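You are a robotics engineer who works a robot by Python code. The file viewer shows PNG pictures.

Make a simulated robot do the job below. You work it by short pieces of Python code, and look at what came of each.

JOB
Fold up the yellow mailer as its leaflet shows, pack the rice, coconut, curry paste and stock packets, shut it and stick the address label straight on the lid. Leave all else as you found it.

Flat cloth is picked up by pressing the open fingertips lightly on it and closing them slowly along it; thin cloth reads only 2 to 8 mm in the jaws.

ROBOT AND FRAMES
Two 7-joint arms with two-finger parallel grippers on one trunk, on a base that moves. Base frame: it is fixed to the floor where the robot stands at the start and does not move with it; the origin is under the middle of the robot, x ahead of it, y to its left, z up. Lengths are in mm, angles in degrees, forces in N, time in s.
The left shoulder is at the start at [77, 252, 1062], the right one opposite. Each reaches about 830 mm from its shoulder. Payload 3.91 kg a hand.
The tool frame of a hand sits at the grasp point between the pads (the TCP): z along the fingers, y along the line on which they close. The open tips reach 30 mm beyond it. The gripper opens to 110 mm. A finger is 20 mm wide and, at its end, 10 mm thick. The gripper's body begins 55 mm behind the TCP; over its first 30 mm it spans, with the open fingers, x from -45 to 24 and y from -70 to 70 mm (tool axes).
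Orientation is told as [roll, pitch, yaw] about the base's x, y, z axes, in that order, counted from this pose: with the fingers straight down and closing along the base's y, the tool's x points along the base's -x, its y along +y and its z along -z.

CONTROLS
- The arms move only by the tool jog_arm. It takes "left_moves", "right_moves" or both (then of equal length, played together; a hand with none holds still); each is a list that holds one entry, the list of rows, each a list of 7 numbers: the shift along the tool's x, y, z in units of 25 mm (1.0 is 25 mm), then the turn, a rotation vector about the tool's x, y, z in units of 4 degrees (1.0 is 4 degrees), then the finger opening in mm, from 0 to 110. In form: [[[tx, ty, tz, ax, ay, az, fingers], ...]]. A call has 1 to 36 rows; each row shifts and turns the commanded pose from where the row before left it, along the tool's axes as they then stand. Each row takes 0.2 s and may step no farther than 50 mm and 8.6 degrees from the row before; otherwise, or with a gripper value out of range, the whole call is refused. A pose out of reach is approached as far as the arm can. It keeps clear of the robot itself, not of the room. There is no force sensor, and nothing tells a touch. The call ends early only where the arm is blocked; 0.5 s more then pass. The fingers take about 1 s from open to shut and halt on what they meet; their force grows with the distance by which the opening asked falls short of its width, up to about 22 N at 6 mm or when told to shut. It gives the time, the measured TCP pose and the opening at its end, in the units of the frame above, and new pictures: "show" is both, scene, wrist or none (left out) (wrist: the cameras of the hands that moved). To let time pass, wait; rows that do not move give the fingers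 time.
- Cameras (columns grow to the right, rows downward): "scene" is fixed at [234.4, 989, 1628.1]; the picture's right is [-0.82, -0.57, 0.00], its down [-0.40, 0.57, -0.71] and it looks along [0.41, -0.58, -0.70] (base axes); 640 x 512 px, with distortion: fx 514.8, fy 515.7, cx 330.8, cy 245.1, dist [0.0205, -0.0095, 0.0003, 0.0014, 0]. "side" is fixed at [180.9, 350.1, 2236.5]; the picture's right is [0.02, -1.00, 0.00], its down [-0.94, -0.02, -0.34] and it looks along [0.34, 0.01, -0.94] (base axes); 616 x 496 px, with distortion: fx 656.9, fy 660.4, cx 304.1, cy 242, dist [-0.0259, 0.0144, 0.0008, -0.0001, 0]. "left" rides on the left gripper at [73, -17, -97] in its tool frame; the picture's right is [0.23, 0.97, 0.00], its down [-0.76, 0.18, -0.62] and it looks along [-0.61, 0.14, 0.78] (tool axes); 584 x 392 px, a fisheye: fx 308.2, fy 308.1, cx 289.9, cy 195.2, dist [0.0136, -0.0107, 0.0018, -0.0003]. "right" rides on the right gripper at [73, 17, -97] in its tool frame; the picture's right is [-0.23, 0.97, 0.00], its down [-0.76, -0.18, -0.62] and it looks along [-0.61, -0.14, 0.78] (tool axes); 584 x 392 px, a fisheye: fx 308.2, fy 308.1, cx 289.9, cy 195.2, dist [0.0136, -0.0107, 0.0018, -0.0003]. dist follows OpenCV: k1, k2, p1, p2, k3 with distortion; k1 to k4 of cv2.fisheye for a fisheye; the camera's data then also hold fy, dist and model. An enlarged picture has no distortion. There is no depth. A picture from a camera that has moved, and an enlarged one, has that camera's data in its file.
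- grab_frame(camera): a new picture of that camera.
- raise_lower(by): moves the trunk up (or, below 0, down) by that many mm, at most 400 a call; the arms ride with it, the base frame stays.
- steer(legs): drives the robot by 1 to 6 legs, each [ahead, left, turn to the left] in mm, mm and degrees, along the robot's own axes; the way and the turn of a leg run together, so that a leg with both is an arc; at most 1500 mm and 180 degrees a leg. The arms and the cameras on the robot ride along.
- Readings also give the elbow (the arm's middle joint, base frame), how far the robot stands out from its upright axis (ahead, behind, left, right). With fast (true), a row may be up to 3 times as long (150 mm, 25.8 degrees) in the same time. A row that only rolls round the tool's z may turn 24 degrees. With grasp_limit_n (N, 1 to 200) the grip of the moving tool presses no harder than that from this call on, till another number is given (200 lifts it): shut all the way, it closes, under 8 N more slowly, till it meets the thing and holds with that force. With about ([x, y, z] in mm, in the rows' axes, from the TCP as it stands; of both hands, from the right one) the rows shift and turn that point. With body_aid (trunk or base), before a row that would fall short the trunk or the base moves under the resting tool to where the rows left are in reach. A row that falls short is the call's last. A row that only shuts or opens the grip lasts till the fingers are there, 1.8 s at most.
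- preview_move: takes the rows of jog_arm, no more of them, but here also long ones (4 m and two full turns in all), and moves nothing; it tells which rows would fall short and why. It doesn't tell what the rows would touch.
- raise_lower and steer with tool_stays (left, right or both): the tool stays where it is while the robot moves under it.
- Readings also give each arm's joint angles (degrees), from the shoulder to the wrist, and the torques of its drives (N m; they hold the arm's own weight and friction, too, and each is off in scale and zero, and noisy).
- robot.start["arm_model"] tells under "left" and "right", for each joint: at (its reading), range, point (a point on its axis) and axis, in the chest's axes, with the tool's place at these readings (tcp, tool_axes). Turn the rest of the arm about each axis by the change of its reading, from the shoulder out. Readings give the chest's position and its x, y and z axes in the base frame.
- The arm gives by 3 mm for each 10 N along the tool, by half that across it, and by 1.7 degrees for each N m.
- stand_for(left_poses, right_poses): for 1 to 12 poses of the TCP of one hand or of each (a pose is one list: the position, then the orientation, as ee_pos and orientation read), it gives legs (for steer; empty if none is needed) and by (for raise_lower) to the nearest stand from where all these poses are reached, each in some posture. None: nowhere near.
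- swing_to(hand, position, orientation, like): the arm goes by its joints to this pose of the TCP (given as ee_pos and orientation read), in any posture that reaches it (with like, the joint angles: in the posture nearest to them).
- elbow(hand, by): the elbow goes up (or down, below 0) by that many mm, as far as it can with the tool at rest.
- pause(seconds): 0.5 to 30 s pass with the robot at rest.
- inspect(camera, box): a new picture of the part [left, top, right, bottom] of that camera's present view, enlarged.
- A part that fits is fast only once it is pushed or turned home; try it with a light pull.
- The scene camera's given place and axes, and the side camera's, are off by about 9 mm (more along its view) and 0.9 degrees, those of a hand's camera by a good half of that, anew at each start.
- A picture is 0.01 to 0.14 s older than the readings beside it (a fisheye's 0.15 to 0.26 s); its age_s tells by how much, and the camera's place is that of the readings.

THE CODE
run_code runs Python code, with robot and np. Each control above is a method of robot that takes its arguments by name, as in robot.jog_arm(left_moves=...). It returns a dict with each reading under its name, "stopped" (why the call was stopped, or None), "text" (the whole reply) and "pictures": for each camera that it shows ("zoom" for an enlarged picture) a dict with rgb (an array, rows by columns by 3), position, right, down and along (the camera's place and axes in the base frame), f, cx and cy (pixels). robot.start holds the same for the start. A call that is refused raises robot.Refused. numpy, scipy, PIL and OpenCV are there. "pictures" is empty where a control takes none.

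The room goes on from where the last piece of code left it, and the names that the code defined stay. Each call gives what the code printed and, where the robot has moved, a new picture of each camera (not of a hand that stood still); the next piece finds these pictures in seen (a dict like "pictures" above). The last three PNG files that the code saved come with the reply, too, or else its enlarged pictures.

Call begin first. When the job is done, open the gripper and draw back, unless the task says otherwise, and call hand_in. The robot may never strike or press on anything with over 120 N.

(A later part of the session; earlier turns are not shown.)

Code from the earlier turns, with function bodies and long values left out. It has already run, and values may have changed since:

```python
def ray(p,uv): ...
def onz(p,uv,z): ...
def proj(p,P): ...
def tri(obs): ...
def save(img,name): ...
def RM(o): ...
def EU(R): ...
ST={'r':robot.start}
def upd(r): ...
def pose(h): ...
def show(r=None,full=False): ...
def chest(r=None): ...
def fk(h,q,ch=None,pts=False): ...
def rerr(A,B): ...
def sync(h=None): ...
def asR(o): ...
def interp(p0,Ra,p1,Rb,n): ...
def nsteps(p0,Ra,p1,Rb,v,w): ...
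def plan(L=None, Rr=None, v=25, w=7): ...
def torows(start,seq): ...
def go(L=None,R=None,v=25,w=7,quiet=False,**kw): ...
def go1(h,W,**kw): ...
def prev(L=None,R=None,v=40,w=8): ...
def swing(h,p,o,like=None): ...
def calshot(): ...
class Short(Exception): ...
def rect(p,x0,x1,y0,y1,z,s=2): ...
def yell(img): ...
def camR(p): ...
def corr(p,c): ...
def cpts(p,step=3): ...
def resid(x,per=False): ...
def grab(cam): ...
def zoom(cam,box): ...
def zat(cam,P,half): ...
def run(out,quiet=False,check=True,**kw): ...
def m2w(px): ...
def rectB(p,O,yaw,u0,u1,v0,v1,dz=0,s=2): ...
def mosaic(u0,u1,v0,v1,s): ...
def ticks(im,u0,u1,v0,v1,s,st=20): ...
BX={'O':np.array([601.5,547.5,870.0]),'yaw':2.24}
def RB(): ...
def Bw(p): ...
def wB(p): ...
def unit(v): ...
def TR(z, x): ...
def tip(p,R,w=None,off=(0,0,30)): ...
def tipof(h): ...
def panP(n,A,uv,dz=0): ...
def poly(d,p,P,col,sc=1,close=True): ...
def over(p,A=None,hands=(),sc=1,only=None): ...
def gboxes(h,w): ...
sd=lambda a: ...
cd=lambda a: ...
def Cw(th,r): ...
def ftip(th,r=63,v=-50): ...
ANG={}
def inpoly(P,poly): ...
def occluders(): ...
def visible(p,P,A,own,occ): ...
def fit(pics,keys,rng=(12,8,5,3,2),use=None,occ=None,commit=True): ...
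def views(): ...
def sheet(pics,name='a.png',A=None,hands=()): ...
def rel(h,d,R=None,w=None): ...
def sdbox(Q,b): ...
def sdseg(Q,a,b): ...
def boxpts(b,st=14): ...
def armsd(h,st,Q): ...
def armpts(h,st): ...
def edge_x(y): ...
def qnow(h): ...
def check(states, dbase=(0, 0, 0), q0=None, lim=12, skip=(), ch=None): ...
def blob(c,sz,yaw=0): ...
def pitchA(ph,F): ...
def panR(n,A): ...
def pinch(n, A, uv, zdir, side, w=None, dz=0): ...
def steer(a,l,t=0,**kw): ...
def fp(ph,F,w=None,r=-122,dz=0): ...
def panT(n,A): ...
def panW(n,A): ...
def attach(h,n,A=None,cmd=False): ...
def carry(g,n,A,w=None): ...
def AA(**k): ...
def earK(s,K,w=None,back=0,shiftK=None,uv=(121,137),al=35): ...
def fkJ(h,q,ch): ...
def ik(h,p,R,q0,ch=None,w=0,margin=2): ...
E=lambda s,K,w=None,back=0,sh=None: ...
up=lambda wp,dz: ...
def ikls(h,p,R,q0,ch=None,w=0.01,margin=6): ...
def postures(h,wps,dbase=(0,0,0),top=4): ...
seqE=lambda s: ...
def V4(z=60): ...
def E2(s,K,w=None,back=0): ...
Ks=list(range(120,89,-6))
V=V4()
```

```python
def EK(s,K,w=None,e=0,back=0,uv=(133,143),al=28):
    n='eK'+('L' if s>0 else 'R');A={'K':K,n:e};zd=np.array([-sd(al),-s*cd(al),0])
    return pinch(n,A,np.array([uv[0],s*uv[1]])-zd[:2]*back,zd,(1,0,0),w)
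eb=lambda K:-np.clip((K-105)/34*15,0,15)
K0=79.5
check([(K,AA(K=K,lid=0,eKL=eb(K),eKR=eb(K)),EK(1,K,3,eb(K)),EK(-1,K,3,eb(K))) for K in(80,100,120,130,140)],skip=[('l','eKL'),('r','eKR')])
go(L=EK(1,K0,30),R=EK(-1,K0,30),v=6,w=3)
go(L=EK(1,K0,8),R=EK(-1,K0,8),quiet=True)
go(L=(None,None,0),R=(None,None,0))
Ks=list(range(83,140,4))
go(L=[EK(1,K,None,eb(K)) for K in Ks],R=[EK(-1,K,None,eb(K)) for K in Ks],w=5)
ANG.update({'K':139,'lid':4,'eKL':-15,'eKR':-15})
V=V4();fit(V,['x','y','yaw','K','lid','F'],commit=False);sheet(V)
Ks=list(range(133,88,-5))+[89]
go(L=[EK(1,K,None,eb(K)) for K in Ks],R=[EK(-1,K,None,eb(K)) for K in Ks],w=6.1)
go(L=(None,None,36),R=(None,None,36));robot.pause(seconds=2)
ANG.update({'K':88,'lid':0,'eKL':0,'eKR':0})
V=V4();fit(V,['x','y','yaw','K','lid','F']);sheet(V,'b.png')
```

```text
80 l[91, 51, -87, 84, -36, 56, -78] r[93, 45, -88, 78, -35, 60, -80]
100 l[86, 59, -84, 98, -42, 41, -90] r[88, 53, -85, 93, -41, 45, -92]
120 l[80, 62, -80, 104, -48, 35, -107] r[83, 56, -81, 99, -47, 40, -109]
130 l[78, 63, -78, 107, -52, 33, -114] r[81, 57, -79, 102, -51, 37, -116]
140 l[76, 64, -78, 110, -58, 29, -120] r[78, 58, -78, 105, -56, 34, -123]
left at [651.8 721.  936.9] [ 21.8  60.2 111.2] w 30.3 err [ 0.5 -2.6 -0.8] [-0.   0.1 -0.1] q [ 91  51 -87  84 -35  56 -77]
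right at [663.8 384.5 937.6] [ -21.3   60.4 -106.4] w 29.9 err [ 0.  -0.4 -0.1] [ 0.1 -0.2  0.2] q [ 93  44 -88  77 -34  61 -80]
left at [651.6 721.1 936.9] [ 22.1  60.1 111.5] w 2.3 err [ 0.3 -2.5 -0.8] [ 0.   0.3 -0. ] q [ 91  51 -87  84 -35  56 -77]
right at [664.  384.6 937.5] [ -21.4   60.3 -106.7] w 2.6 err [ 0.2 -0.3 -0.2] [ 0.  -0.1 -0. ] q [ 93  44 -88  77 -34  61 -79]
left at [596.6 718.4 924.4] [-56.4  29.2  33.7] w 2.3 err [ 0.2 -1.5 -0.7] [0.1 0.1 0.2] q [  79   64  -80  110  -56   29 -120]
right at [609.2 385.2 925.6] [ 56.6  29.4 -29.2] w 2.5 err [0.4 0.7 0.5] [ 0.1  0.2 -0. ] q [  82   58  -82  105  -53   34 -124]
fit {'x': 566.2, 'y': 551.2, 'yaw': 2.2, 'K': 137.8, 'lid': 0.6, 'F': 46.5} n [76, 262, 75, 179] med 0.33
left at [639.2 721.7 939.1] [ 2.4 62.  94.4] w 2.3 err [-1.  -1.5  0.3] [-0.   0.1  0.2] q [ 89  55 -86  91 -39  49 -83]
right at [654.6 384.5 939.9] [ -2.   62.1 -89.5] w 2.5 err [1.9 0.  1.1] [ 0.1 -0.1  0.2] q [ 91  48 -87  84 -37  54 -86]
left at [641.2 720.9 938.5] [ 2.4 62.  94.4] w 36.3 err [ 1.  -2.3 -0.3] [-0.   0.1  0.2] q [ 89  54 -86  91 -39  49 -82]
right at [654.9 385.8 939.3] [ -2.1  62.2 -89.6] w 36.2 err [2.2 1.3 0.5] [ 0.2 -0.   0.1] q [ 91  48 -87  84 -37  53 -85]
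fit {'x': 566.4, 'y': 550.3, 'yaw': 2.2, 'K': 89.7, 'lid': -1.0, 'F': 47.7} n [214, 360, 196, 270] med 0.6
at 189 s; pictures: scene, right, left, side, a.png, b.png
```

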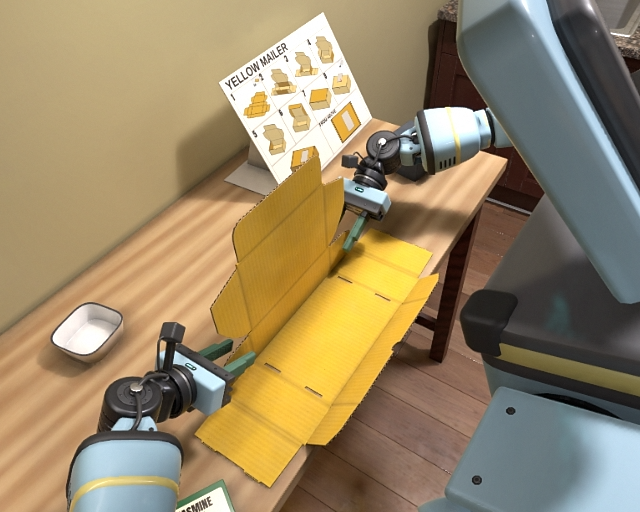

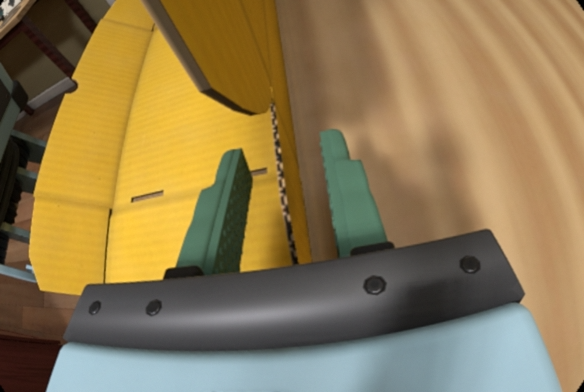

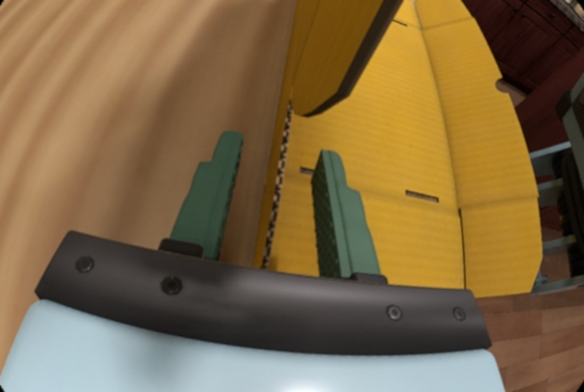

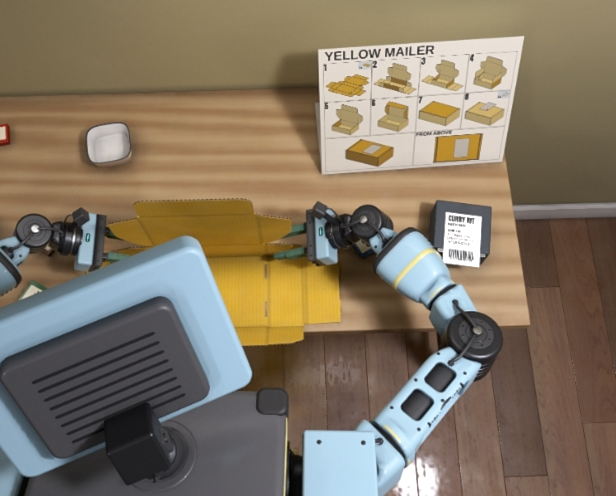

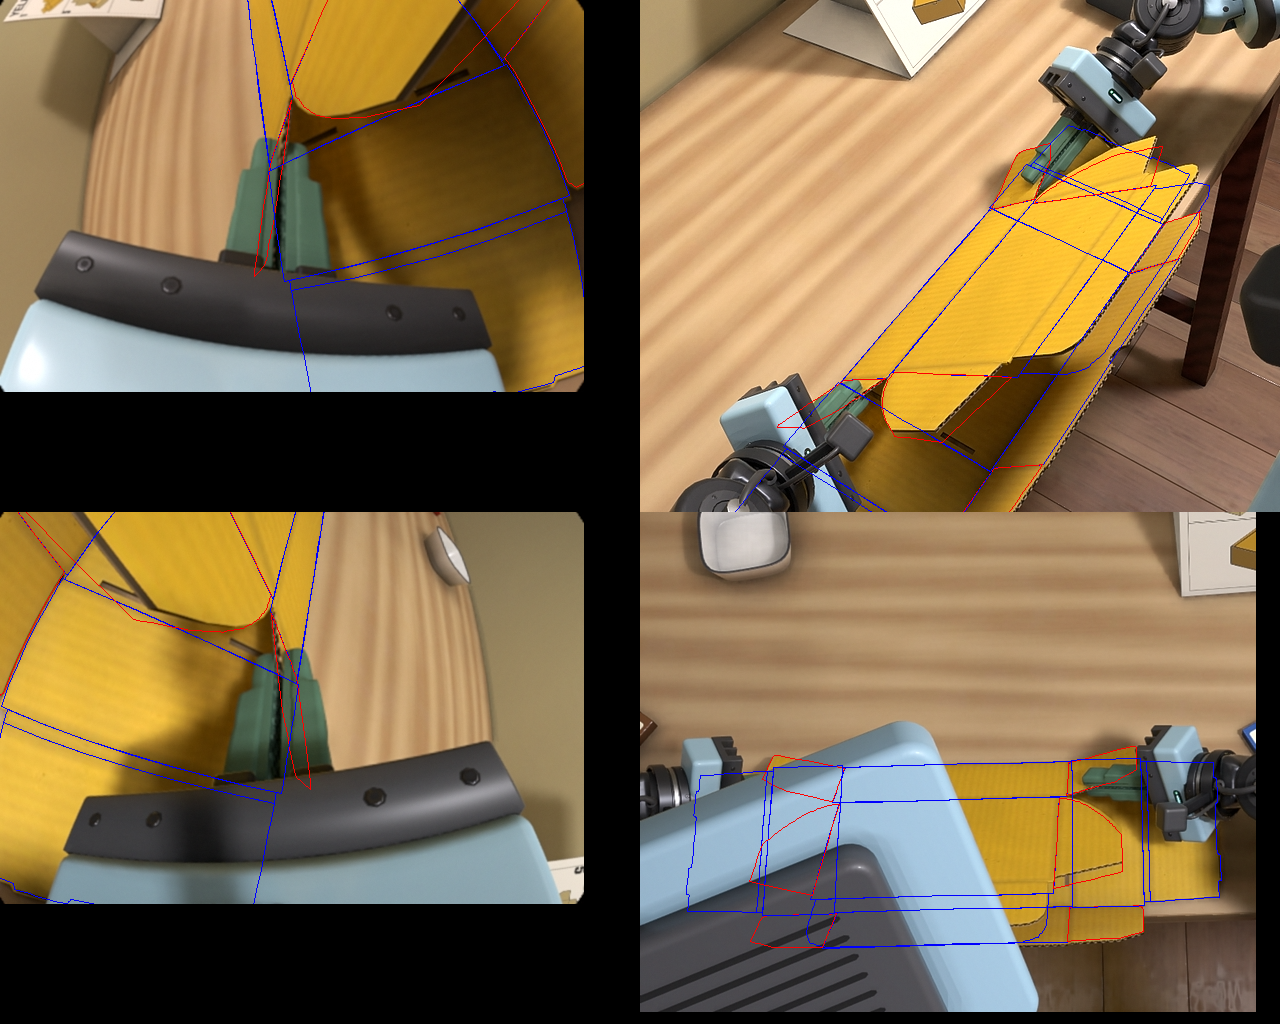

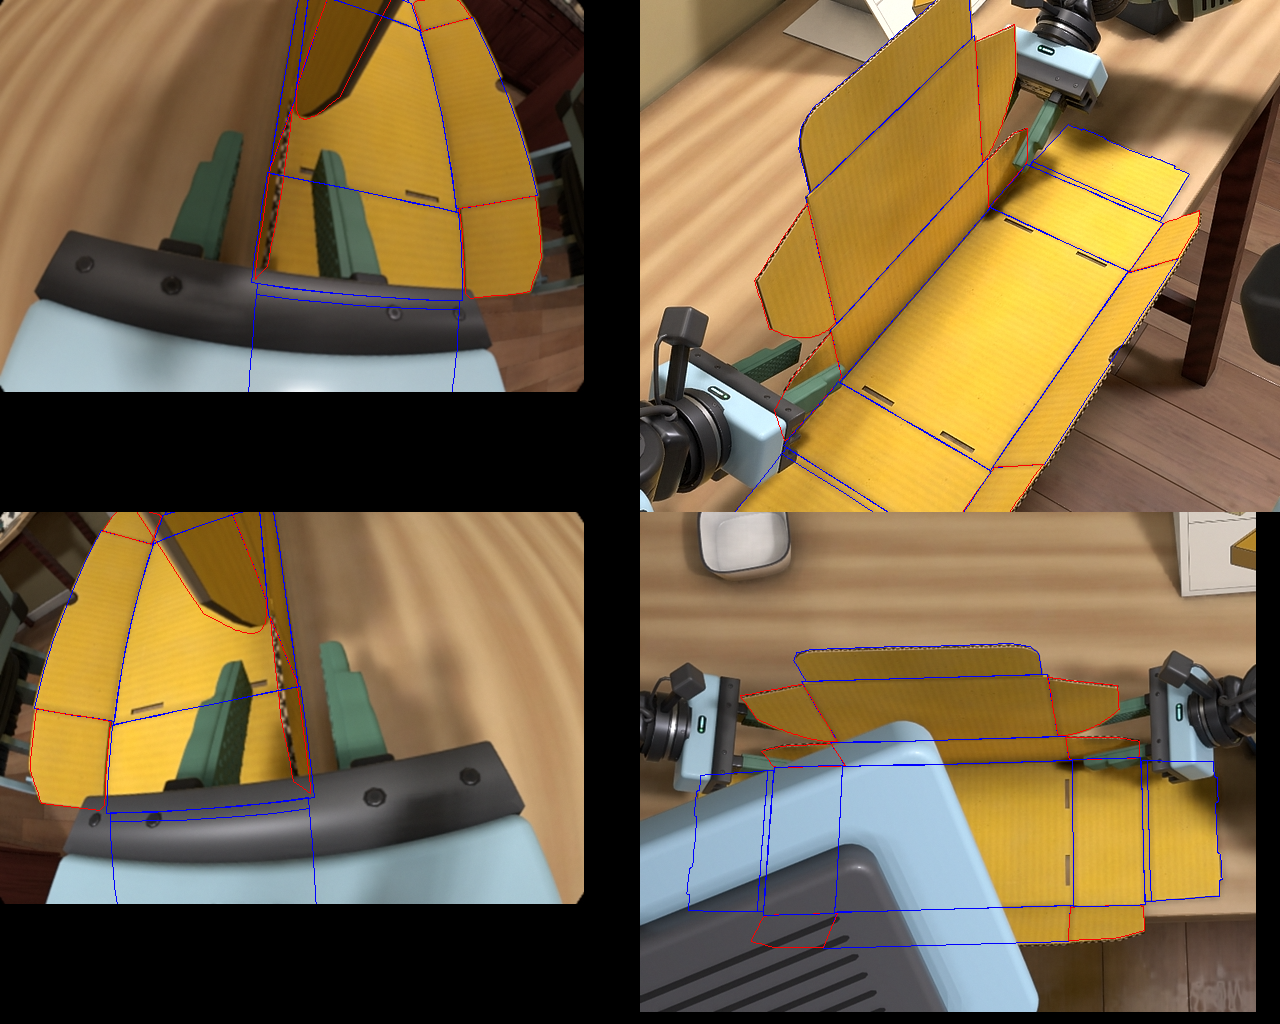

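```python
def EF(s,F,w=None,e=0,back=0,uv=(133,143),al=28):
    n='eF'+('L' if s>0 else 'R');A={'F':F,n:e};zd=np.array([sd(al),-s*cd(al),0])
    return pinch(n,A,np.array([-uv[0],s*uv[1]])-zd[:2]*back,zd,(-1,0,0),w)
F0=ANG['F']
go(L=EK(1,89,36,0,80),R=EK(-1,89,36,0,80),v=15)
check([('mid',ANG,EF(1,80,34,0,90),EF(-1,80,34,0,90)),('pre',ANG,EF(1,F0,34,0,75),EF(-1,F0,34,0,75))]+[(F,AA(F=F,eFL=eb(F),eFR=eb(F)),EF(1,F,3,eb(F)),EF(-1,F,3,eb(F))) for F in(48,80,100,120,130,140)],(-40,0,0),skip=[('l','eFL'),('r','eFR')])
```

```text
left at [637.9 791.9 976.9] [ 2.4 62.  94.4] w 36.3 err [-0.7 -1.4  0.6] [-0.   0.1  0.1] q [ 92  62 -84  89 -35  59 -85]
right at [657.4 312.5 977.4] [ -2.1  62.2 -89.6] w 36.2 err [ 0.6 -0.9  1.1] [ 0.2 -0.   0.1] q [ 95  55 -86  82 -34  63 -88]
mid l[83, 85, -84, 122, -36, 41, -96] r[87, 80, -86, 117, -37, 46, -96]
pre l[75, 92, -95, 134, -6, 19, -167] r[70, 88, -85, 129, -17, 24, -155]
48 l[69, 78, -89, 132, -18, 7, -155] r[71, 74, -87, 128, -33, 13, -140]
80 l[108, 70, -118, 123, -31, 23, -101] r[96, 68, -102, 118, -39, 30, -94]
100 l[107, 64, -115, 112, -26, 37, -85] r[98, 61, -102, 107, -33, 44, -80]
120 l[106, 60, -114, 105, -23, 43, -67] r[99, 56, -103, 100, -30, 50, -62]
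130 l[106, 59, -113, 103, -24, 46, -55] r[100, 54, -104, 97, -29, 52, -52]
140 l[106, 56, -113, 99, -24, 49, -45] r[100, 52, -105, 93, -29, 56, -42]
at 191 s; pictures: scene, right, left, side
```

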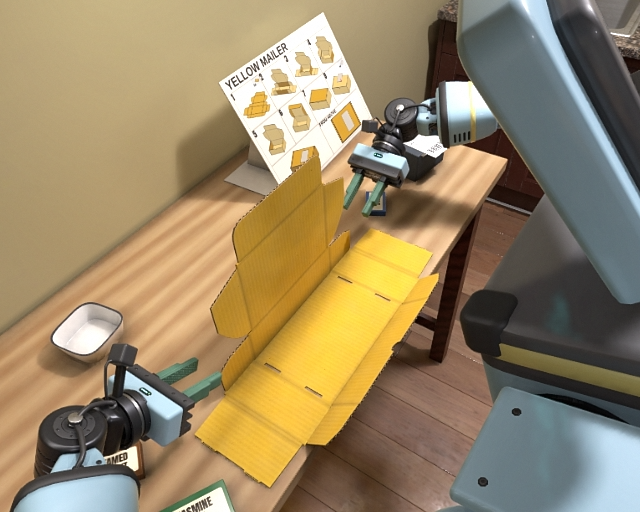

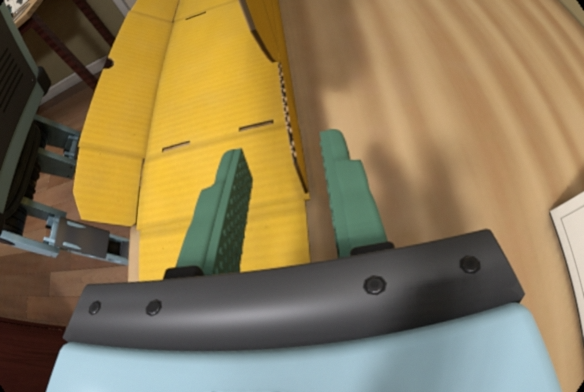

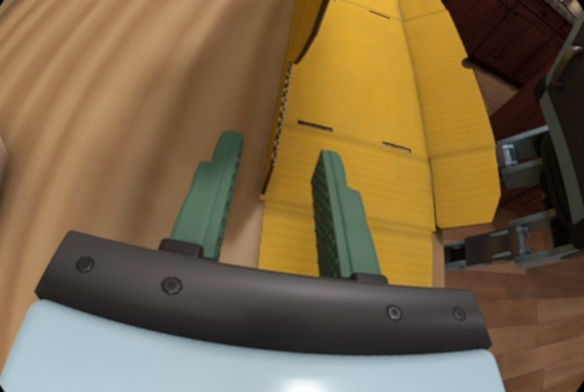

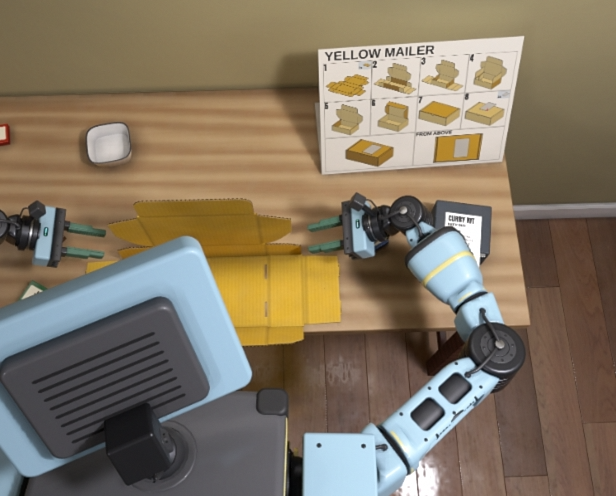

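```python
steer(-90,0)
go(L=[EF(1,75,34,0,90),EF(1,F0+8,34,0,75)],R=[EF(-1,75,34,0,90),EF(-1,F0+8,34,0,75)],v=20)
go(L=EF(1,F0,34,0,70),R=EF(-1,F0,34,0,70),v=10)
V=V4();fit(V,['x','y','yaw','K','lid','F']);sheet(V)
```

```text
base [44.7, 542.0, 0.0] stopped None
left at [422.4 781.7 956.1] [-55.   47.1  45.9] w 34.0 err [ 2.2  1.1 -0. ] [0.  0.4 0. ] q [  72   84  -80  124  -29   25 -129]
right at [438.6 308.9 954.5] [ 55.4  47.1 -41.1] w 34.0 err [ 0.5 -0.6 -1.6] [0.1 0.2 0.1] q [  74   80  -80  119  -32   32 -127]
left at [411.8 776.9 945.4] [-63.   40.6  40.3] w 34.0 err [ 1.1  1.1 -0.1] [-0.1 -0.3  0. ] q [  64   85  -77  126  -17   20 -152]
right at [428.2 314.8 943.5] [ 62.4  40.7 -36.4] w 34.0 err [-0.1  1.3 -2. ] [-0.2  0.1 -0.1] q [  68   80  -77  121  -26   26 -143]
fit {'x': 567.7, 'y': 550.4, 'yaw': 2.2, 'K': 90.6, 'lid': -2.0, 'F': 46.1} n [165, 417, 169, 404] med 0.49
at 195 s; pictures: scene, right, left, side, a.png
```

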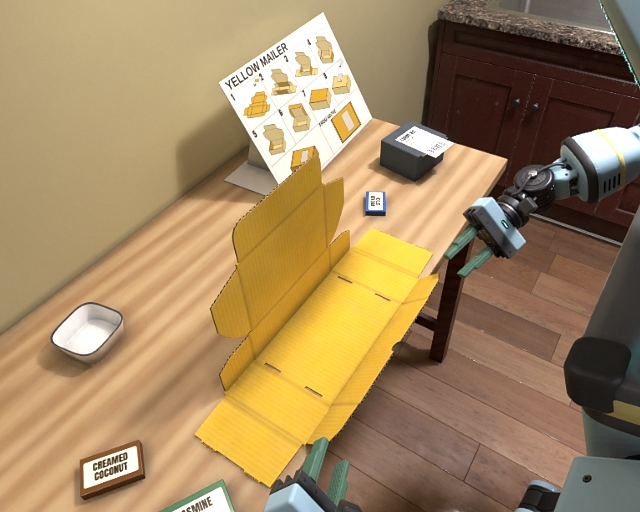

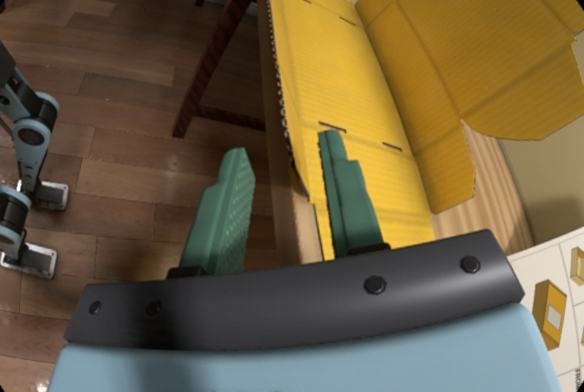

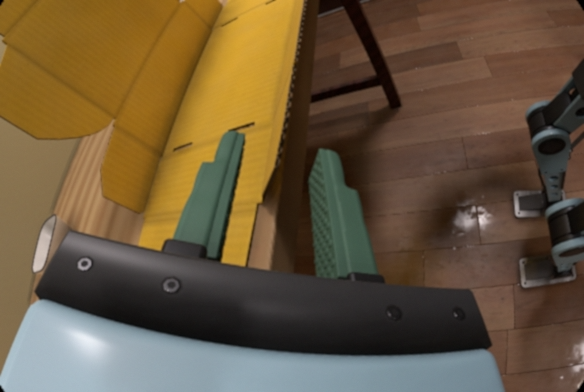

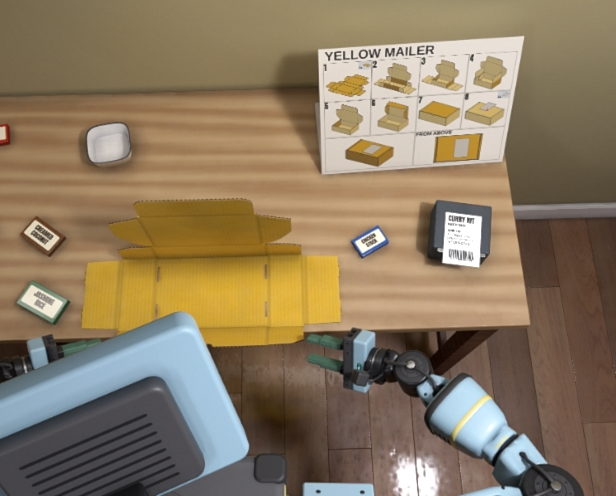

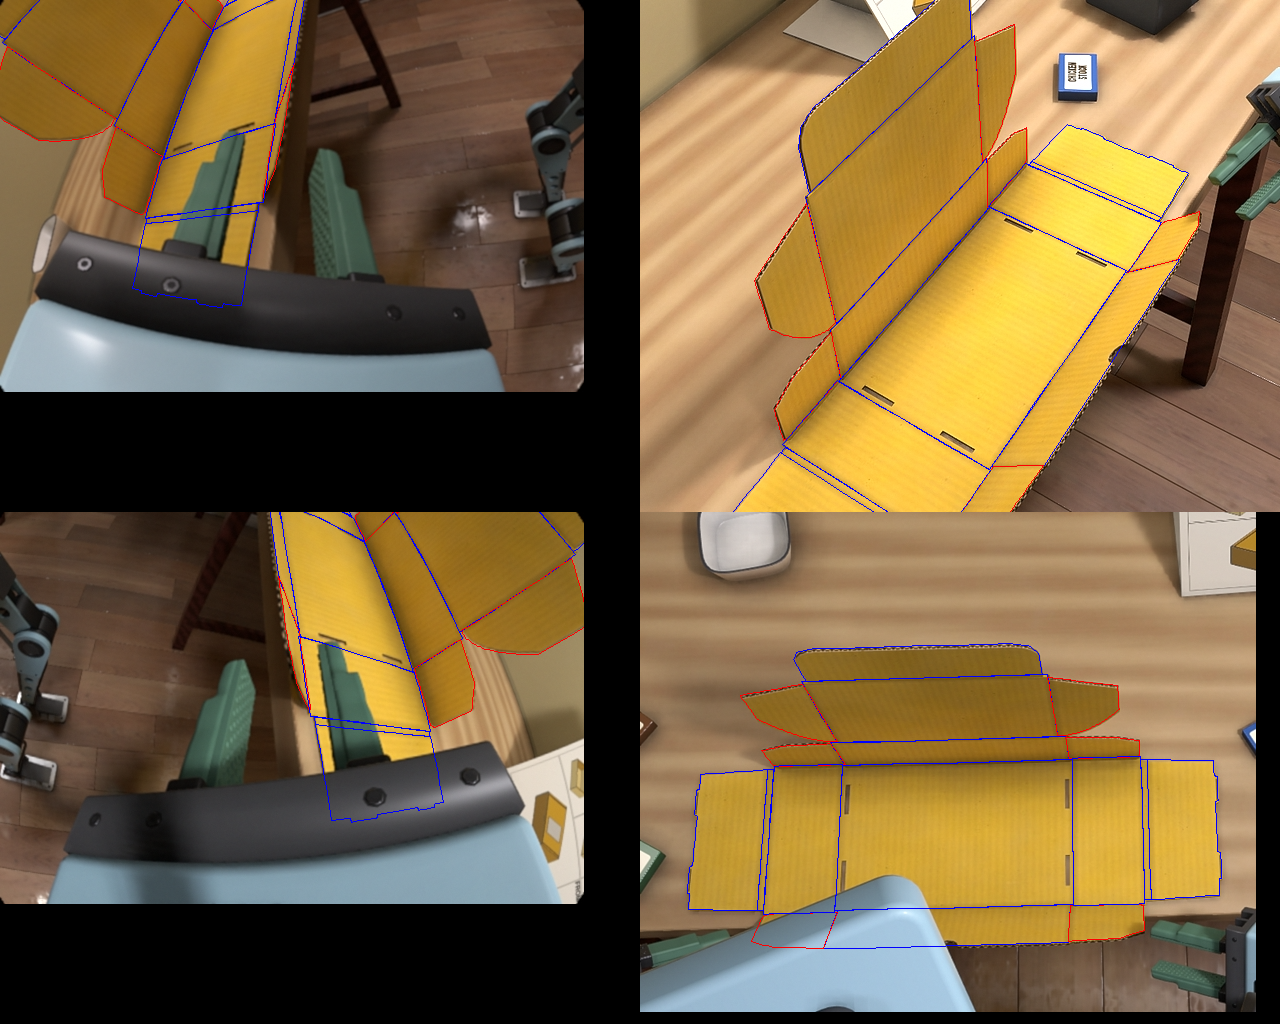

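```python
BX['O'][0]=567;F0=47.5
go(L=EF(1,F0,34),R=EF(-1,F0,34),v=10)
go(L=(None,None,8),R=(None,None,8),quiet=True)
go(L=(None,None,0),R=(None,None,0))
Ks=list(range(52,138,5))+[138]
go(L=[EF(1,K,None,eb(K)) for K in Ks],R=[EF(-1,K,None,eb(K)) for K in Ks],w=6)
ANG.update({'F':138,'eFL':-15,'eFR':-15})
V=V4();fit(V,['x','y','yaw','K','F'],commit=False);sheet(V)
Ks=list(range(133,88,-5))+[89]
go(L=[EF(1,K,None,eb(K)) for K in Ks],R=[EF(-1,K,None,eb(K)) for K in Ks],w=6.1)
go(L=(None,None,36),R=(None,None,36));robot.pause(seconds=2)
ANG.update({'F':88,'eFL':0,'eFR':0})
V=V4();fit(V,['x','y','yaw','K','lid','F']);sheet(V,'b.png')
```

```text
left at [435.8 715.3 920.6] [-62.8  40.8  40.2] w 34.0 err [ 0.3  0.3 -0.4] [-0.1  0.2 -0.2] q [  73   72  -87  124  -28   11 -142]
right at [449.4 376.5 921.2] [ 62.8  40.8 -35.8] w 34.0 err [1.  0.3 0.2] [0.1 0.2 0.3] q [  74   69  -85  119  -33   17 -136]
left at [435.8 715.3 920.7] [-62.9  40.8  40.3] w 2.4 err [ 0.3  0.3 -0.3] [-0.1  0.1 -0.1] q [  73   72  -87  124  -28   11 -142]
right at [449.7 376.5 921.7] [ 63.2  40.6 -35.9] w 2.5 err [1.3 0.3 0.7] [ 0.2 -0.2 -0.1] q [  74   69  -85  119  -33   17 -137]
left at [523.1 717.4 926.4] [ 56.7  30.4 150.7] w 2.5 err [-0.   0.7  0.8] [-0.4 -0.   0.1] q [ 112   48 -122   88  -11   53  -55]
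right at [534.5 381.1 925.6] [ -56.5   30.1 -145.9] w 2.6 err [-1.4 -0.   0. ] [0.1 0.2 0.3] q [ 105   44 -112   81  -19   60  -50]
fit {'x': 566.4, 'y': 549.7, 'yaw': 2.0, 'K': 90.9, 'F': 140.6} n [62, 369, 62, 358] med 0.38
left at [480.4 717.5 939.3] [-2.  61.8 90.1] w 2.5 err [0.5 0.8 0.5] [ 0.2  0.1 -0.3] q [ 106   62 -113  108  -26   34  -94]
right at [492.9 377.3 938.5] [  1.9  61.7 -86.1] w 2.6 err [ 0.1 -0.6 -0.3] [-0.3  0.1  0. ] q [  99   58 -103  102  -31   42  -91]
left at [480.8 716.6 941.1] [-2.2 61.7 90. ] w 36.1 err [ 0.9 -0.1  2.3] [ 0.3 -0.  -0.2] q [ 106   62 -113  108  -26   34  -94]
right at [493.2 378.5 938.1] [  2.8  61.9 -85.3] w 36.3 err [ 0.4  0.6 -0.7] [-0.1 -0.3  0. ] q [  99   58 -102  103  -31   41  -91]
fit {'x': 565.5, 'y': 549.6, 'yaw': 2.1, 'K': 89.7, 'lid': -0.0, 'F': 90.3} n [125, 383, 112, 335] med 0.41
at 208 s; pictures: scene, right, left, side, a.png, b.png
```

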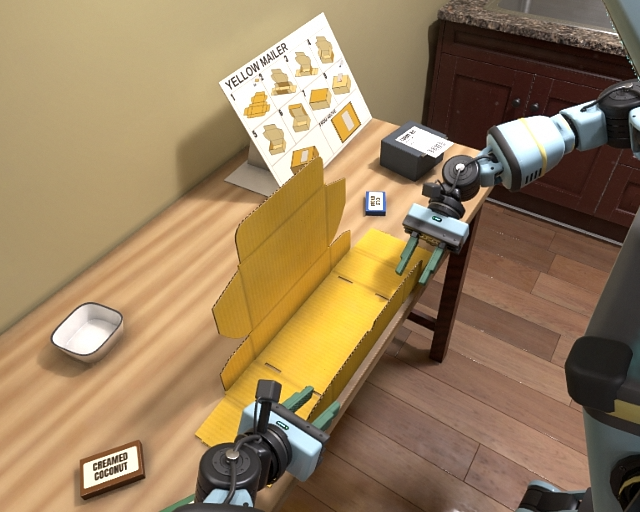

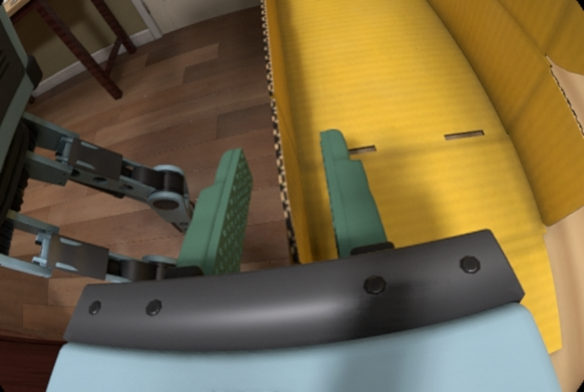

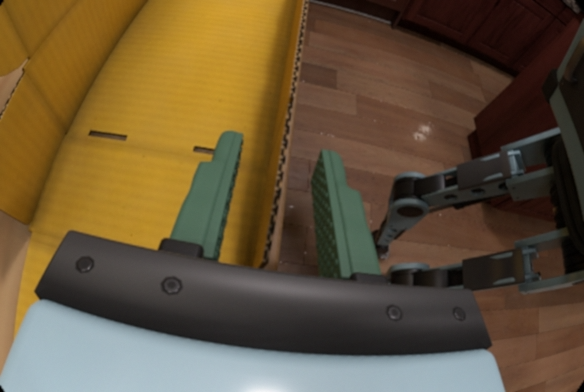

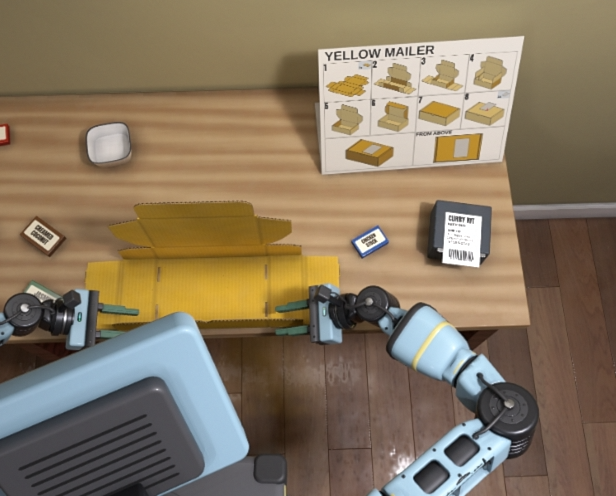

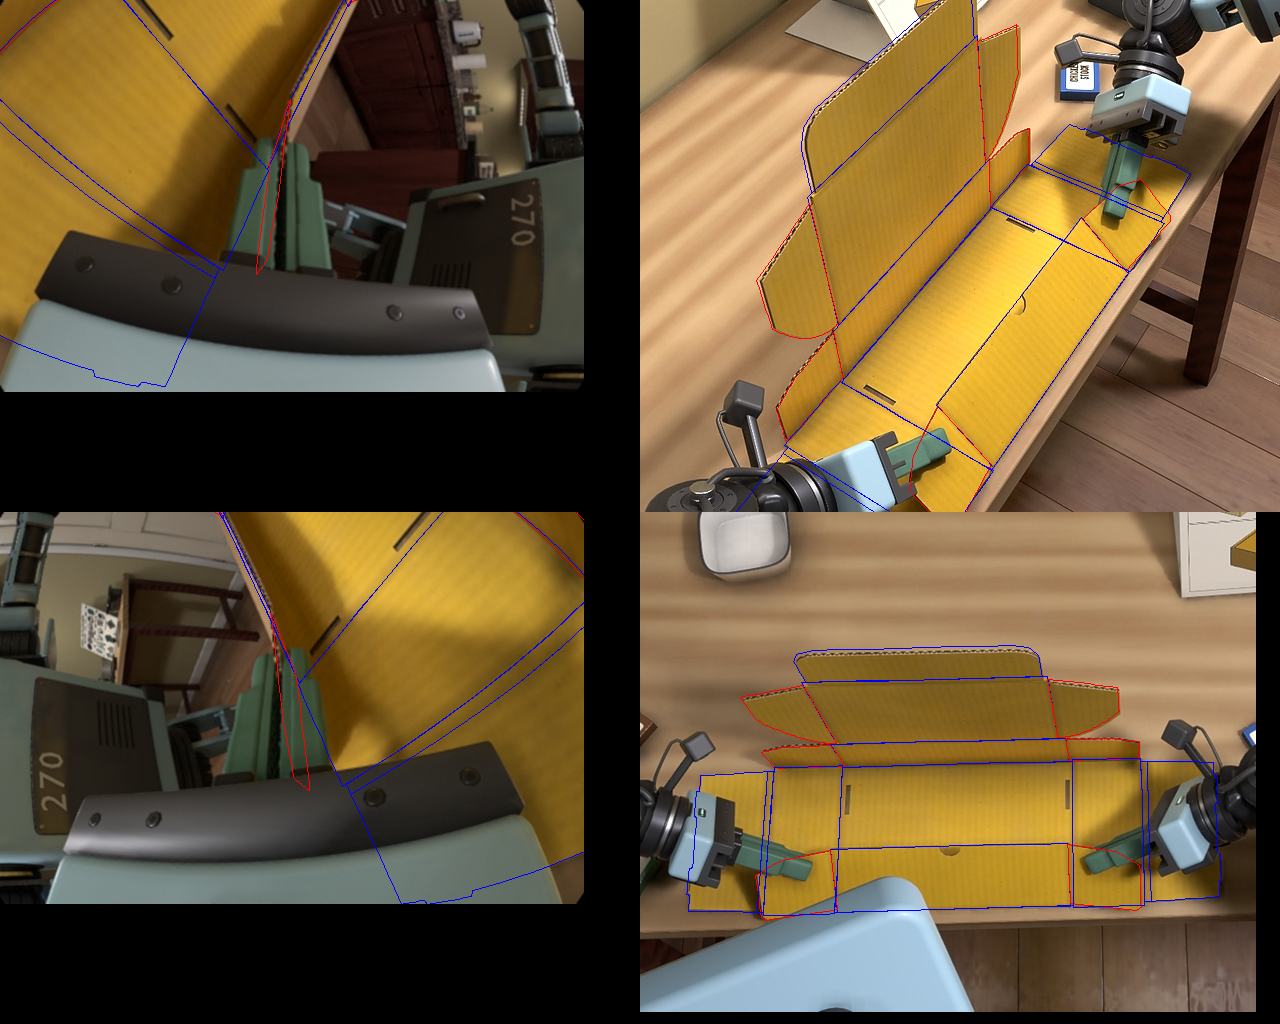

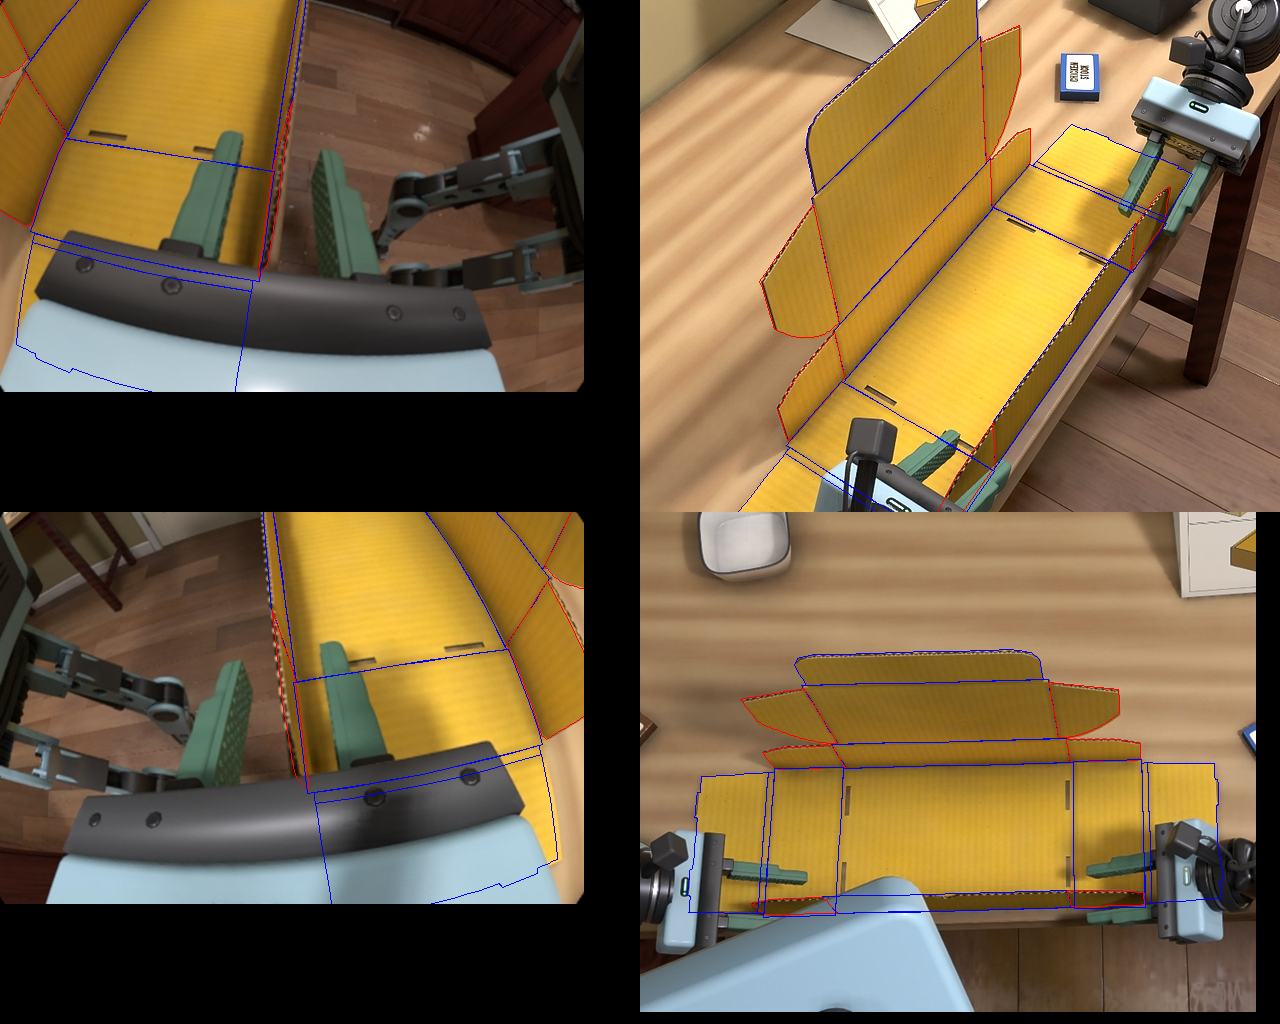

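```python
ANG.update({'K':89.8,'lid':0,'F':90})
def EKe(s,e,w=None,back=0): return EK(s,90,w,e,back,uv=(127,164),al=38)
hl=EF(1,90,3)
check([('out',ANG,hl,EF(-1,90,36,0,85)),('pre',ANG,hl,EKe(-1,0,30,60))]+[(e,AA(eKR=e),hl,EKe(-1,e,3)) for e in(0,30,60,90,115,130,143,93)]+[('rel',AA(eKR=93),hl,EKe(-1,93,26,0)),('ret',AA(eKR=93),hl,EKe(-1,93,26,60))],skip=[('l','eFL'),('r','eKR')])
```

```text
out l[105, 62, -111, 108, -27, 35, -93] r[101, 67, -98, 100, -30, 55, -91]
pre l[103, 62, -109, 108, -28, 35, -91] r[104, 39, -97, 56, -35, 71, -90]
0 l[102, 62, -107, 108, -29, 36, -90] r[100, 35, -96, 57, -37, 64, -89]
30 l[101, 62, -106, 108, -31, 36, -89] r[110, 49, -111, 94, -54, 21, -47]
60 l[100, 63, -104, 108, -32, 36, -89] r[128, 37, -138, 113, 8, -30, -75]
90 l[99, 63, -103, 108, -33, 36, -88] r[117, 28, -122, 115, 25, -70, -69] r.bump/F:6 r.bump/eFR:8
115 l[98, 63, -102, 108, -33, 37, -87] r[110, 15, -112, 103, 37, -93, -60] r.bump/F:11
130 l[97, 63, -101, 108, -34, 37, -87] r[108, 6, -110, 90, 44, -101, -54]
143 l[96, 63, -100, 108, -35, 37, -86] r[107, -1, -109, 76, 51, -104, -50] r.body/lid:11
93 l[95, 63, -99, 108, -36, 37, -86] r[114, 27, -118, 114, 26, -74, -70] r.bump/F:6 r.bump/eFR:7
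rel l[95, 63, -98, 108, -36, 38, -85] r[112, 28, -116, 114, 25, -75, -72] r.bump/F:6 r.bump/eFR:7
ret l[94, 63, -97, 108, -37, 38, -85] r[113, 31, -112, 126, 27, -85, -72]
at 208 s; pictures: none, as the robot has not moved
```

```python
def EKe(s,e,w=None,back=0): return EK(s,90,w,e,back,uv=(128,166),al=41)
go(L=EF(1,90,8),R=EF(-1,90,36,0,85),v=15)
go(L=(None,None,0),R=EKe(-1,0,30,60),v=20)
go(R=EKe(-1,0,30),v=10)
prev(R=[EKe(-1,e) for e in range(7,143,7)])
V=V4();fit(V,['x','y','yaw','K','lid','F']);sheet(V)
```

```text
left at [479.6 716.5 939.5] [ 0.2 62.1 92.2] w 8.3 err [-0.2  0.5  0.7] [-0.1  0.1 -0.1] q [ 106   62 -113  108  -25   35  -94]
right at [493.8 301.7 977.6] [  0.5  61.8 -87.3] w 36.3 err [-1.3 -0.5 -1.1] [-0.2 -0.2  0.1] q [102  67 -99 100 -30  54 -91]
left at [479.7 716.2 939.2] [-0.2 62.  91.9] w 2.2 err [-0.1  0.2  0.4] [ 0.  -0.1 -0. ] q [ 106   62 -112  108  -25   35  -94]
right at [651.5 318.2 977.4] [ -0.1  48.9 -87.8] w 30.0 err [-2.1 -0.5 -1.3] [-0.1  0.1  0.2] q [ 109   39 -102   59  -34   68  -88]
right at [651.5 364.9 937.2] [  0.   48.9 -87.8] w 30.0 err [-0.4  0.9 -2.2] [-0.1 -0.   0.1] q [ 104   35 -102   60  -35   63  -88]
20 rows: every row is in reach
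fit {'x': 564.7, 'y': 549.8, 'yaw': 2.1, 'K': 90.1, 'lid': -0.6, 'F': 91.2} n [85, 397, 158, 349] med 0.42
at 214 s; pictures: scene, right, left, side, a.png
```

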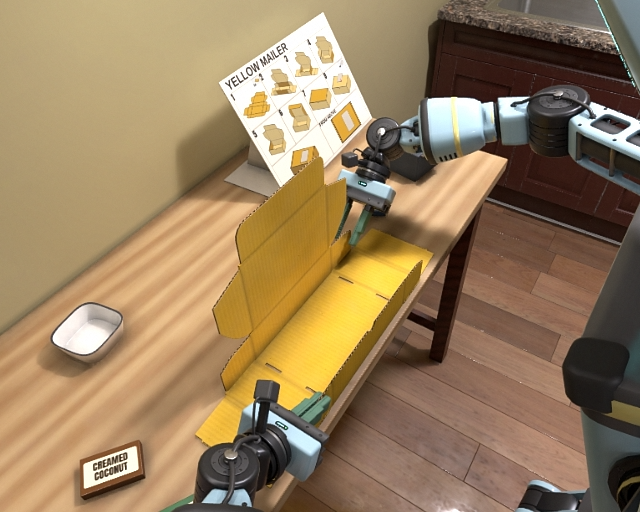

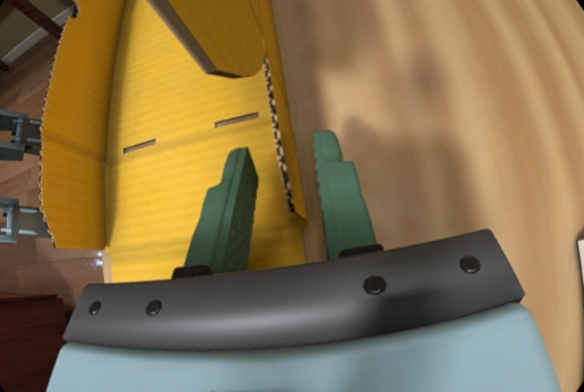

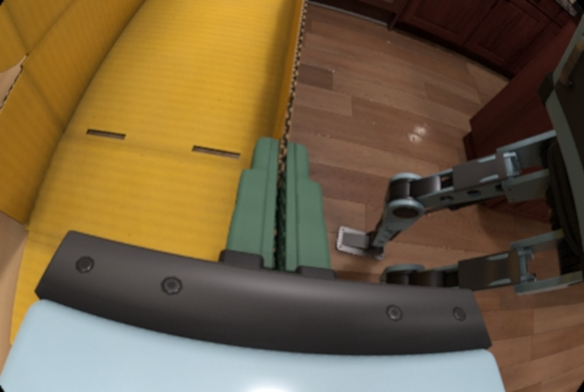

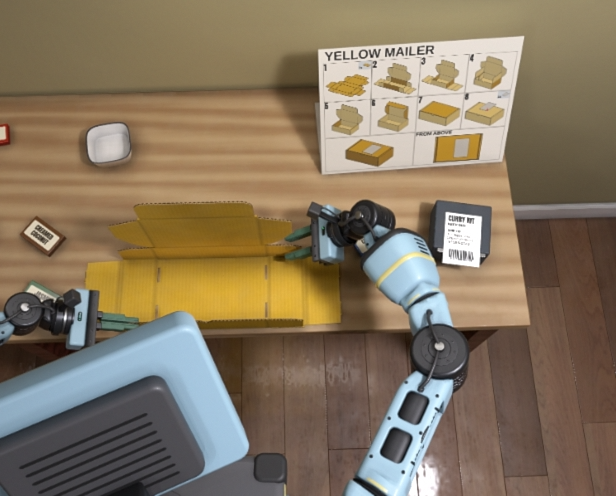

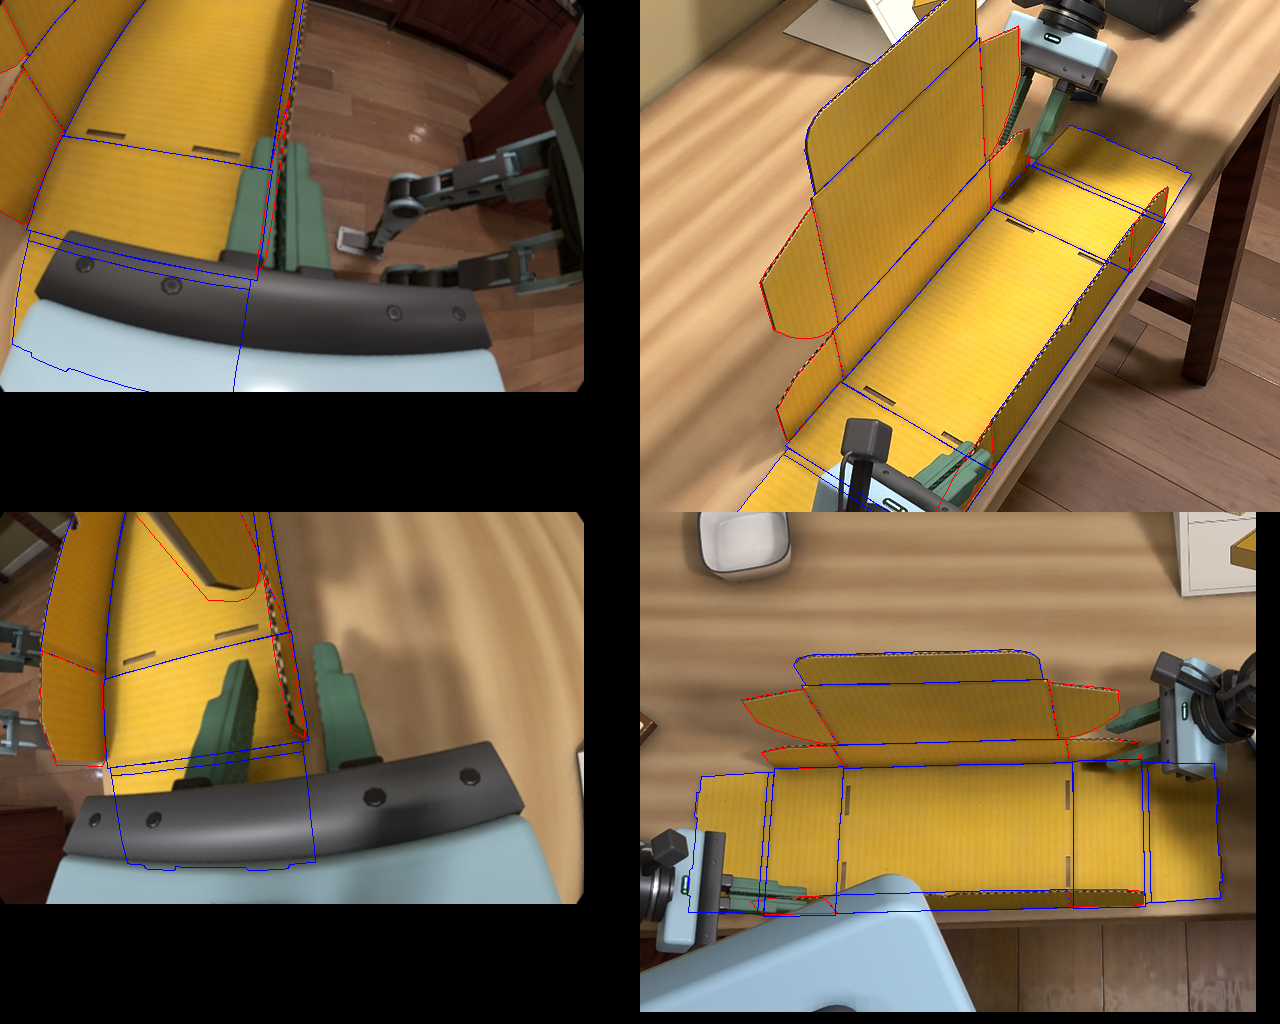

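```python
BX['O'][0]=565.3
go(R=EKe(-1,0,8),quiet=True);go(R=(None,None,0),quiet=True)
go(R=[EKe(-1,e) for e in list(range(5,91,5))],w=5.1)
go(R=[EKe(-1,e) for e in list(range(95,141,5))+[141]],w=5.1)
ANG['eKR']=141
V=V4();fit(V,['x','y','yaw','K','F','eKR'],commit=False);sheet(V)
go(R=[EKe(-1,e) for e in list(range(135,92,-6))],w=6.1)
go(R=(None,None,26));robot.pause(seconds=1.5)
ANG['eKR']=92
V=V4();fit(V,['x','y','yaw','K','F','eKR']);sheet(V,'b.png')
```

```text
right at [581.4 429.5 939.2] [   0.    48.9 -177.5] w 2.3 err [ 0.3 -0.3 -0.2] [-0.   0.1  0.4] q [ 119   28 -123  115   30  -68  -70]
right at [604.3 483.8 939.1] [ -0.2  48.9 131.5] w 2.3 err [-0.1  0.2 -0.3] [ 0.2 -0.   0.5] q [ 110    1 -110   79   54 -102  -50]
fit {'x': 566.6, 'y': 550.0, 'yaw': 2.6, 'K': 90.7, 'F': 90.1, 'eKR': 140.7} n [85, 241, 98, 224] med 0.51
right at [580.7 433.9 940.2] [  0.2  48.9 179.5] w 2.2 err [-0.4  0.6  0.8] [-0.1  0.1  0.2] q [ 119   26 -121  114   32  -71  -69]
right at [582.9 432.8 939. ] [  0.3  48.9 179.6] w 26.5 err [ 1.8 -0.5 -0.4] [-0.2  0.1  0.3] q [ 119   26 -121  114   32  -71  -69]
fit {'x': 565.4, 'y': 549.6, 'yaw': 2.4, 'K': 89.7, 'F': 91.1, 'eKR': 93.3} n [88, 334, 156, 266] med 0.58
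at 226 s; pictures: scene, right, side, a.png, b.png
```

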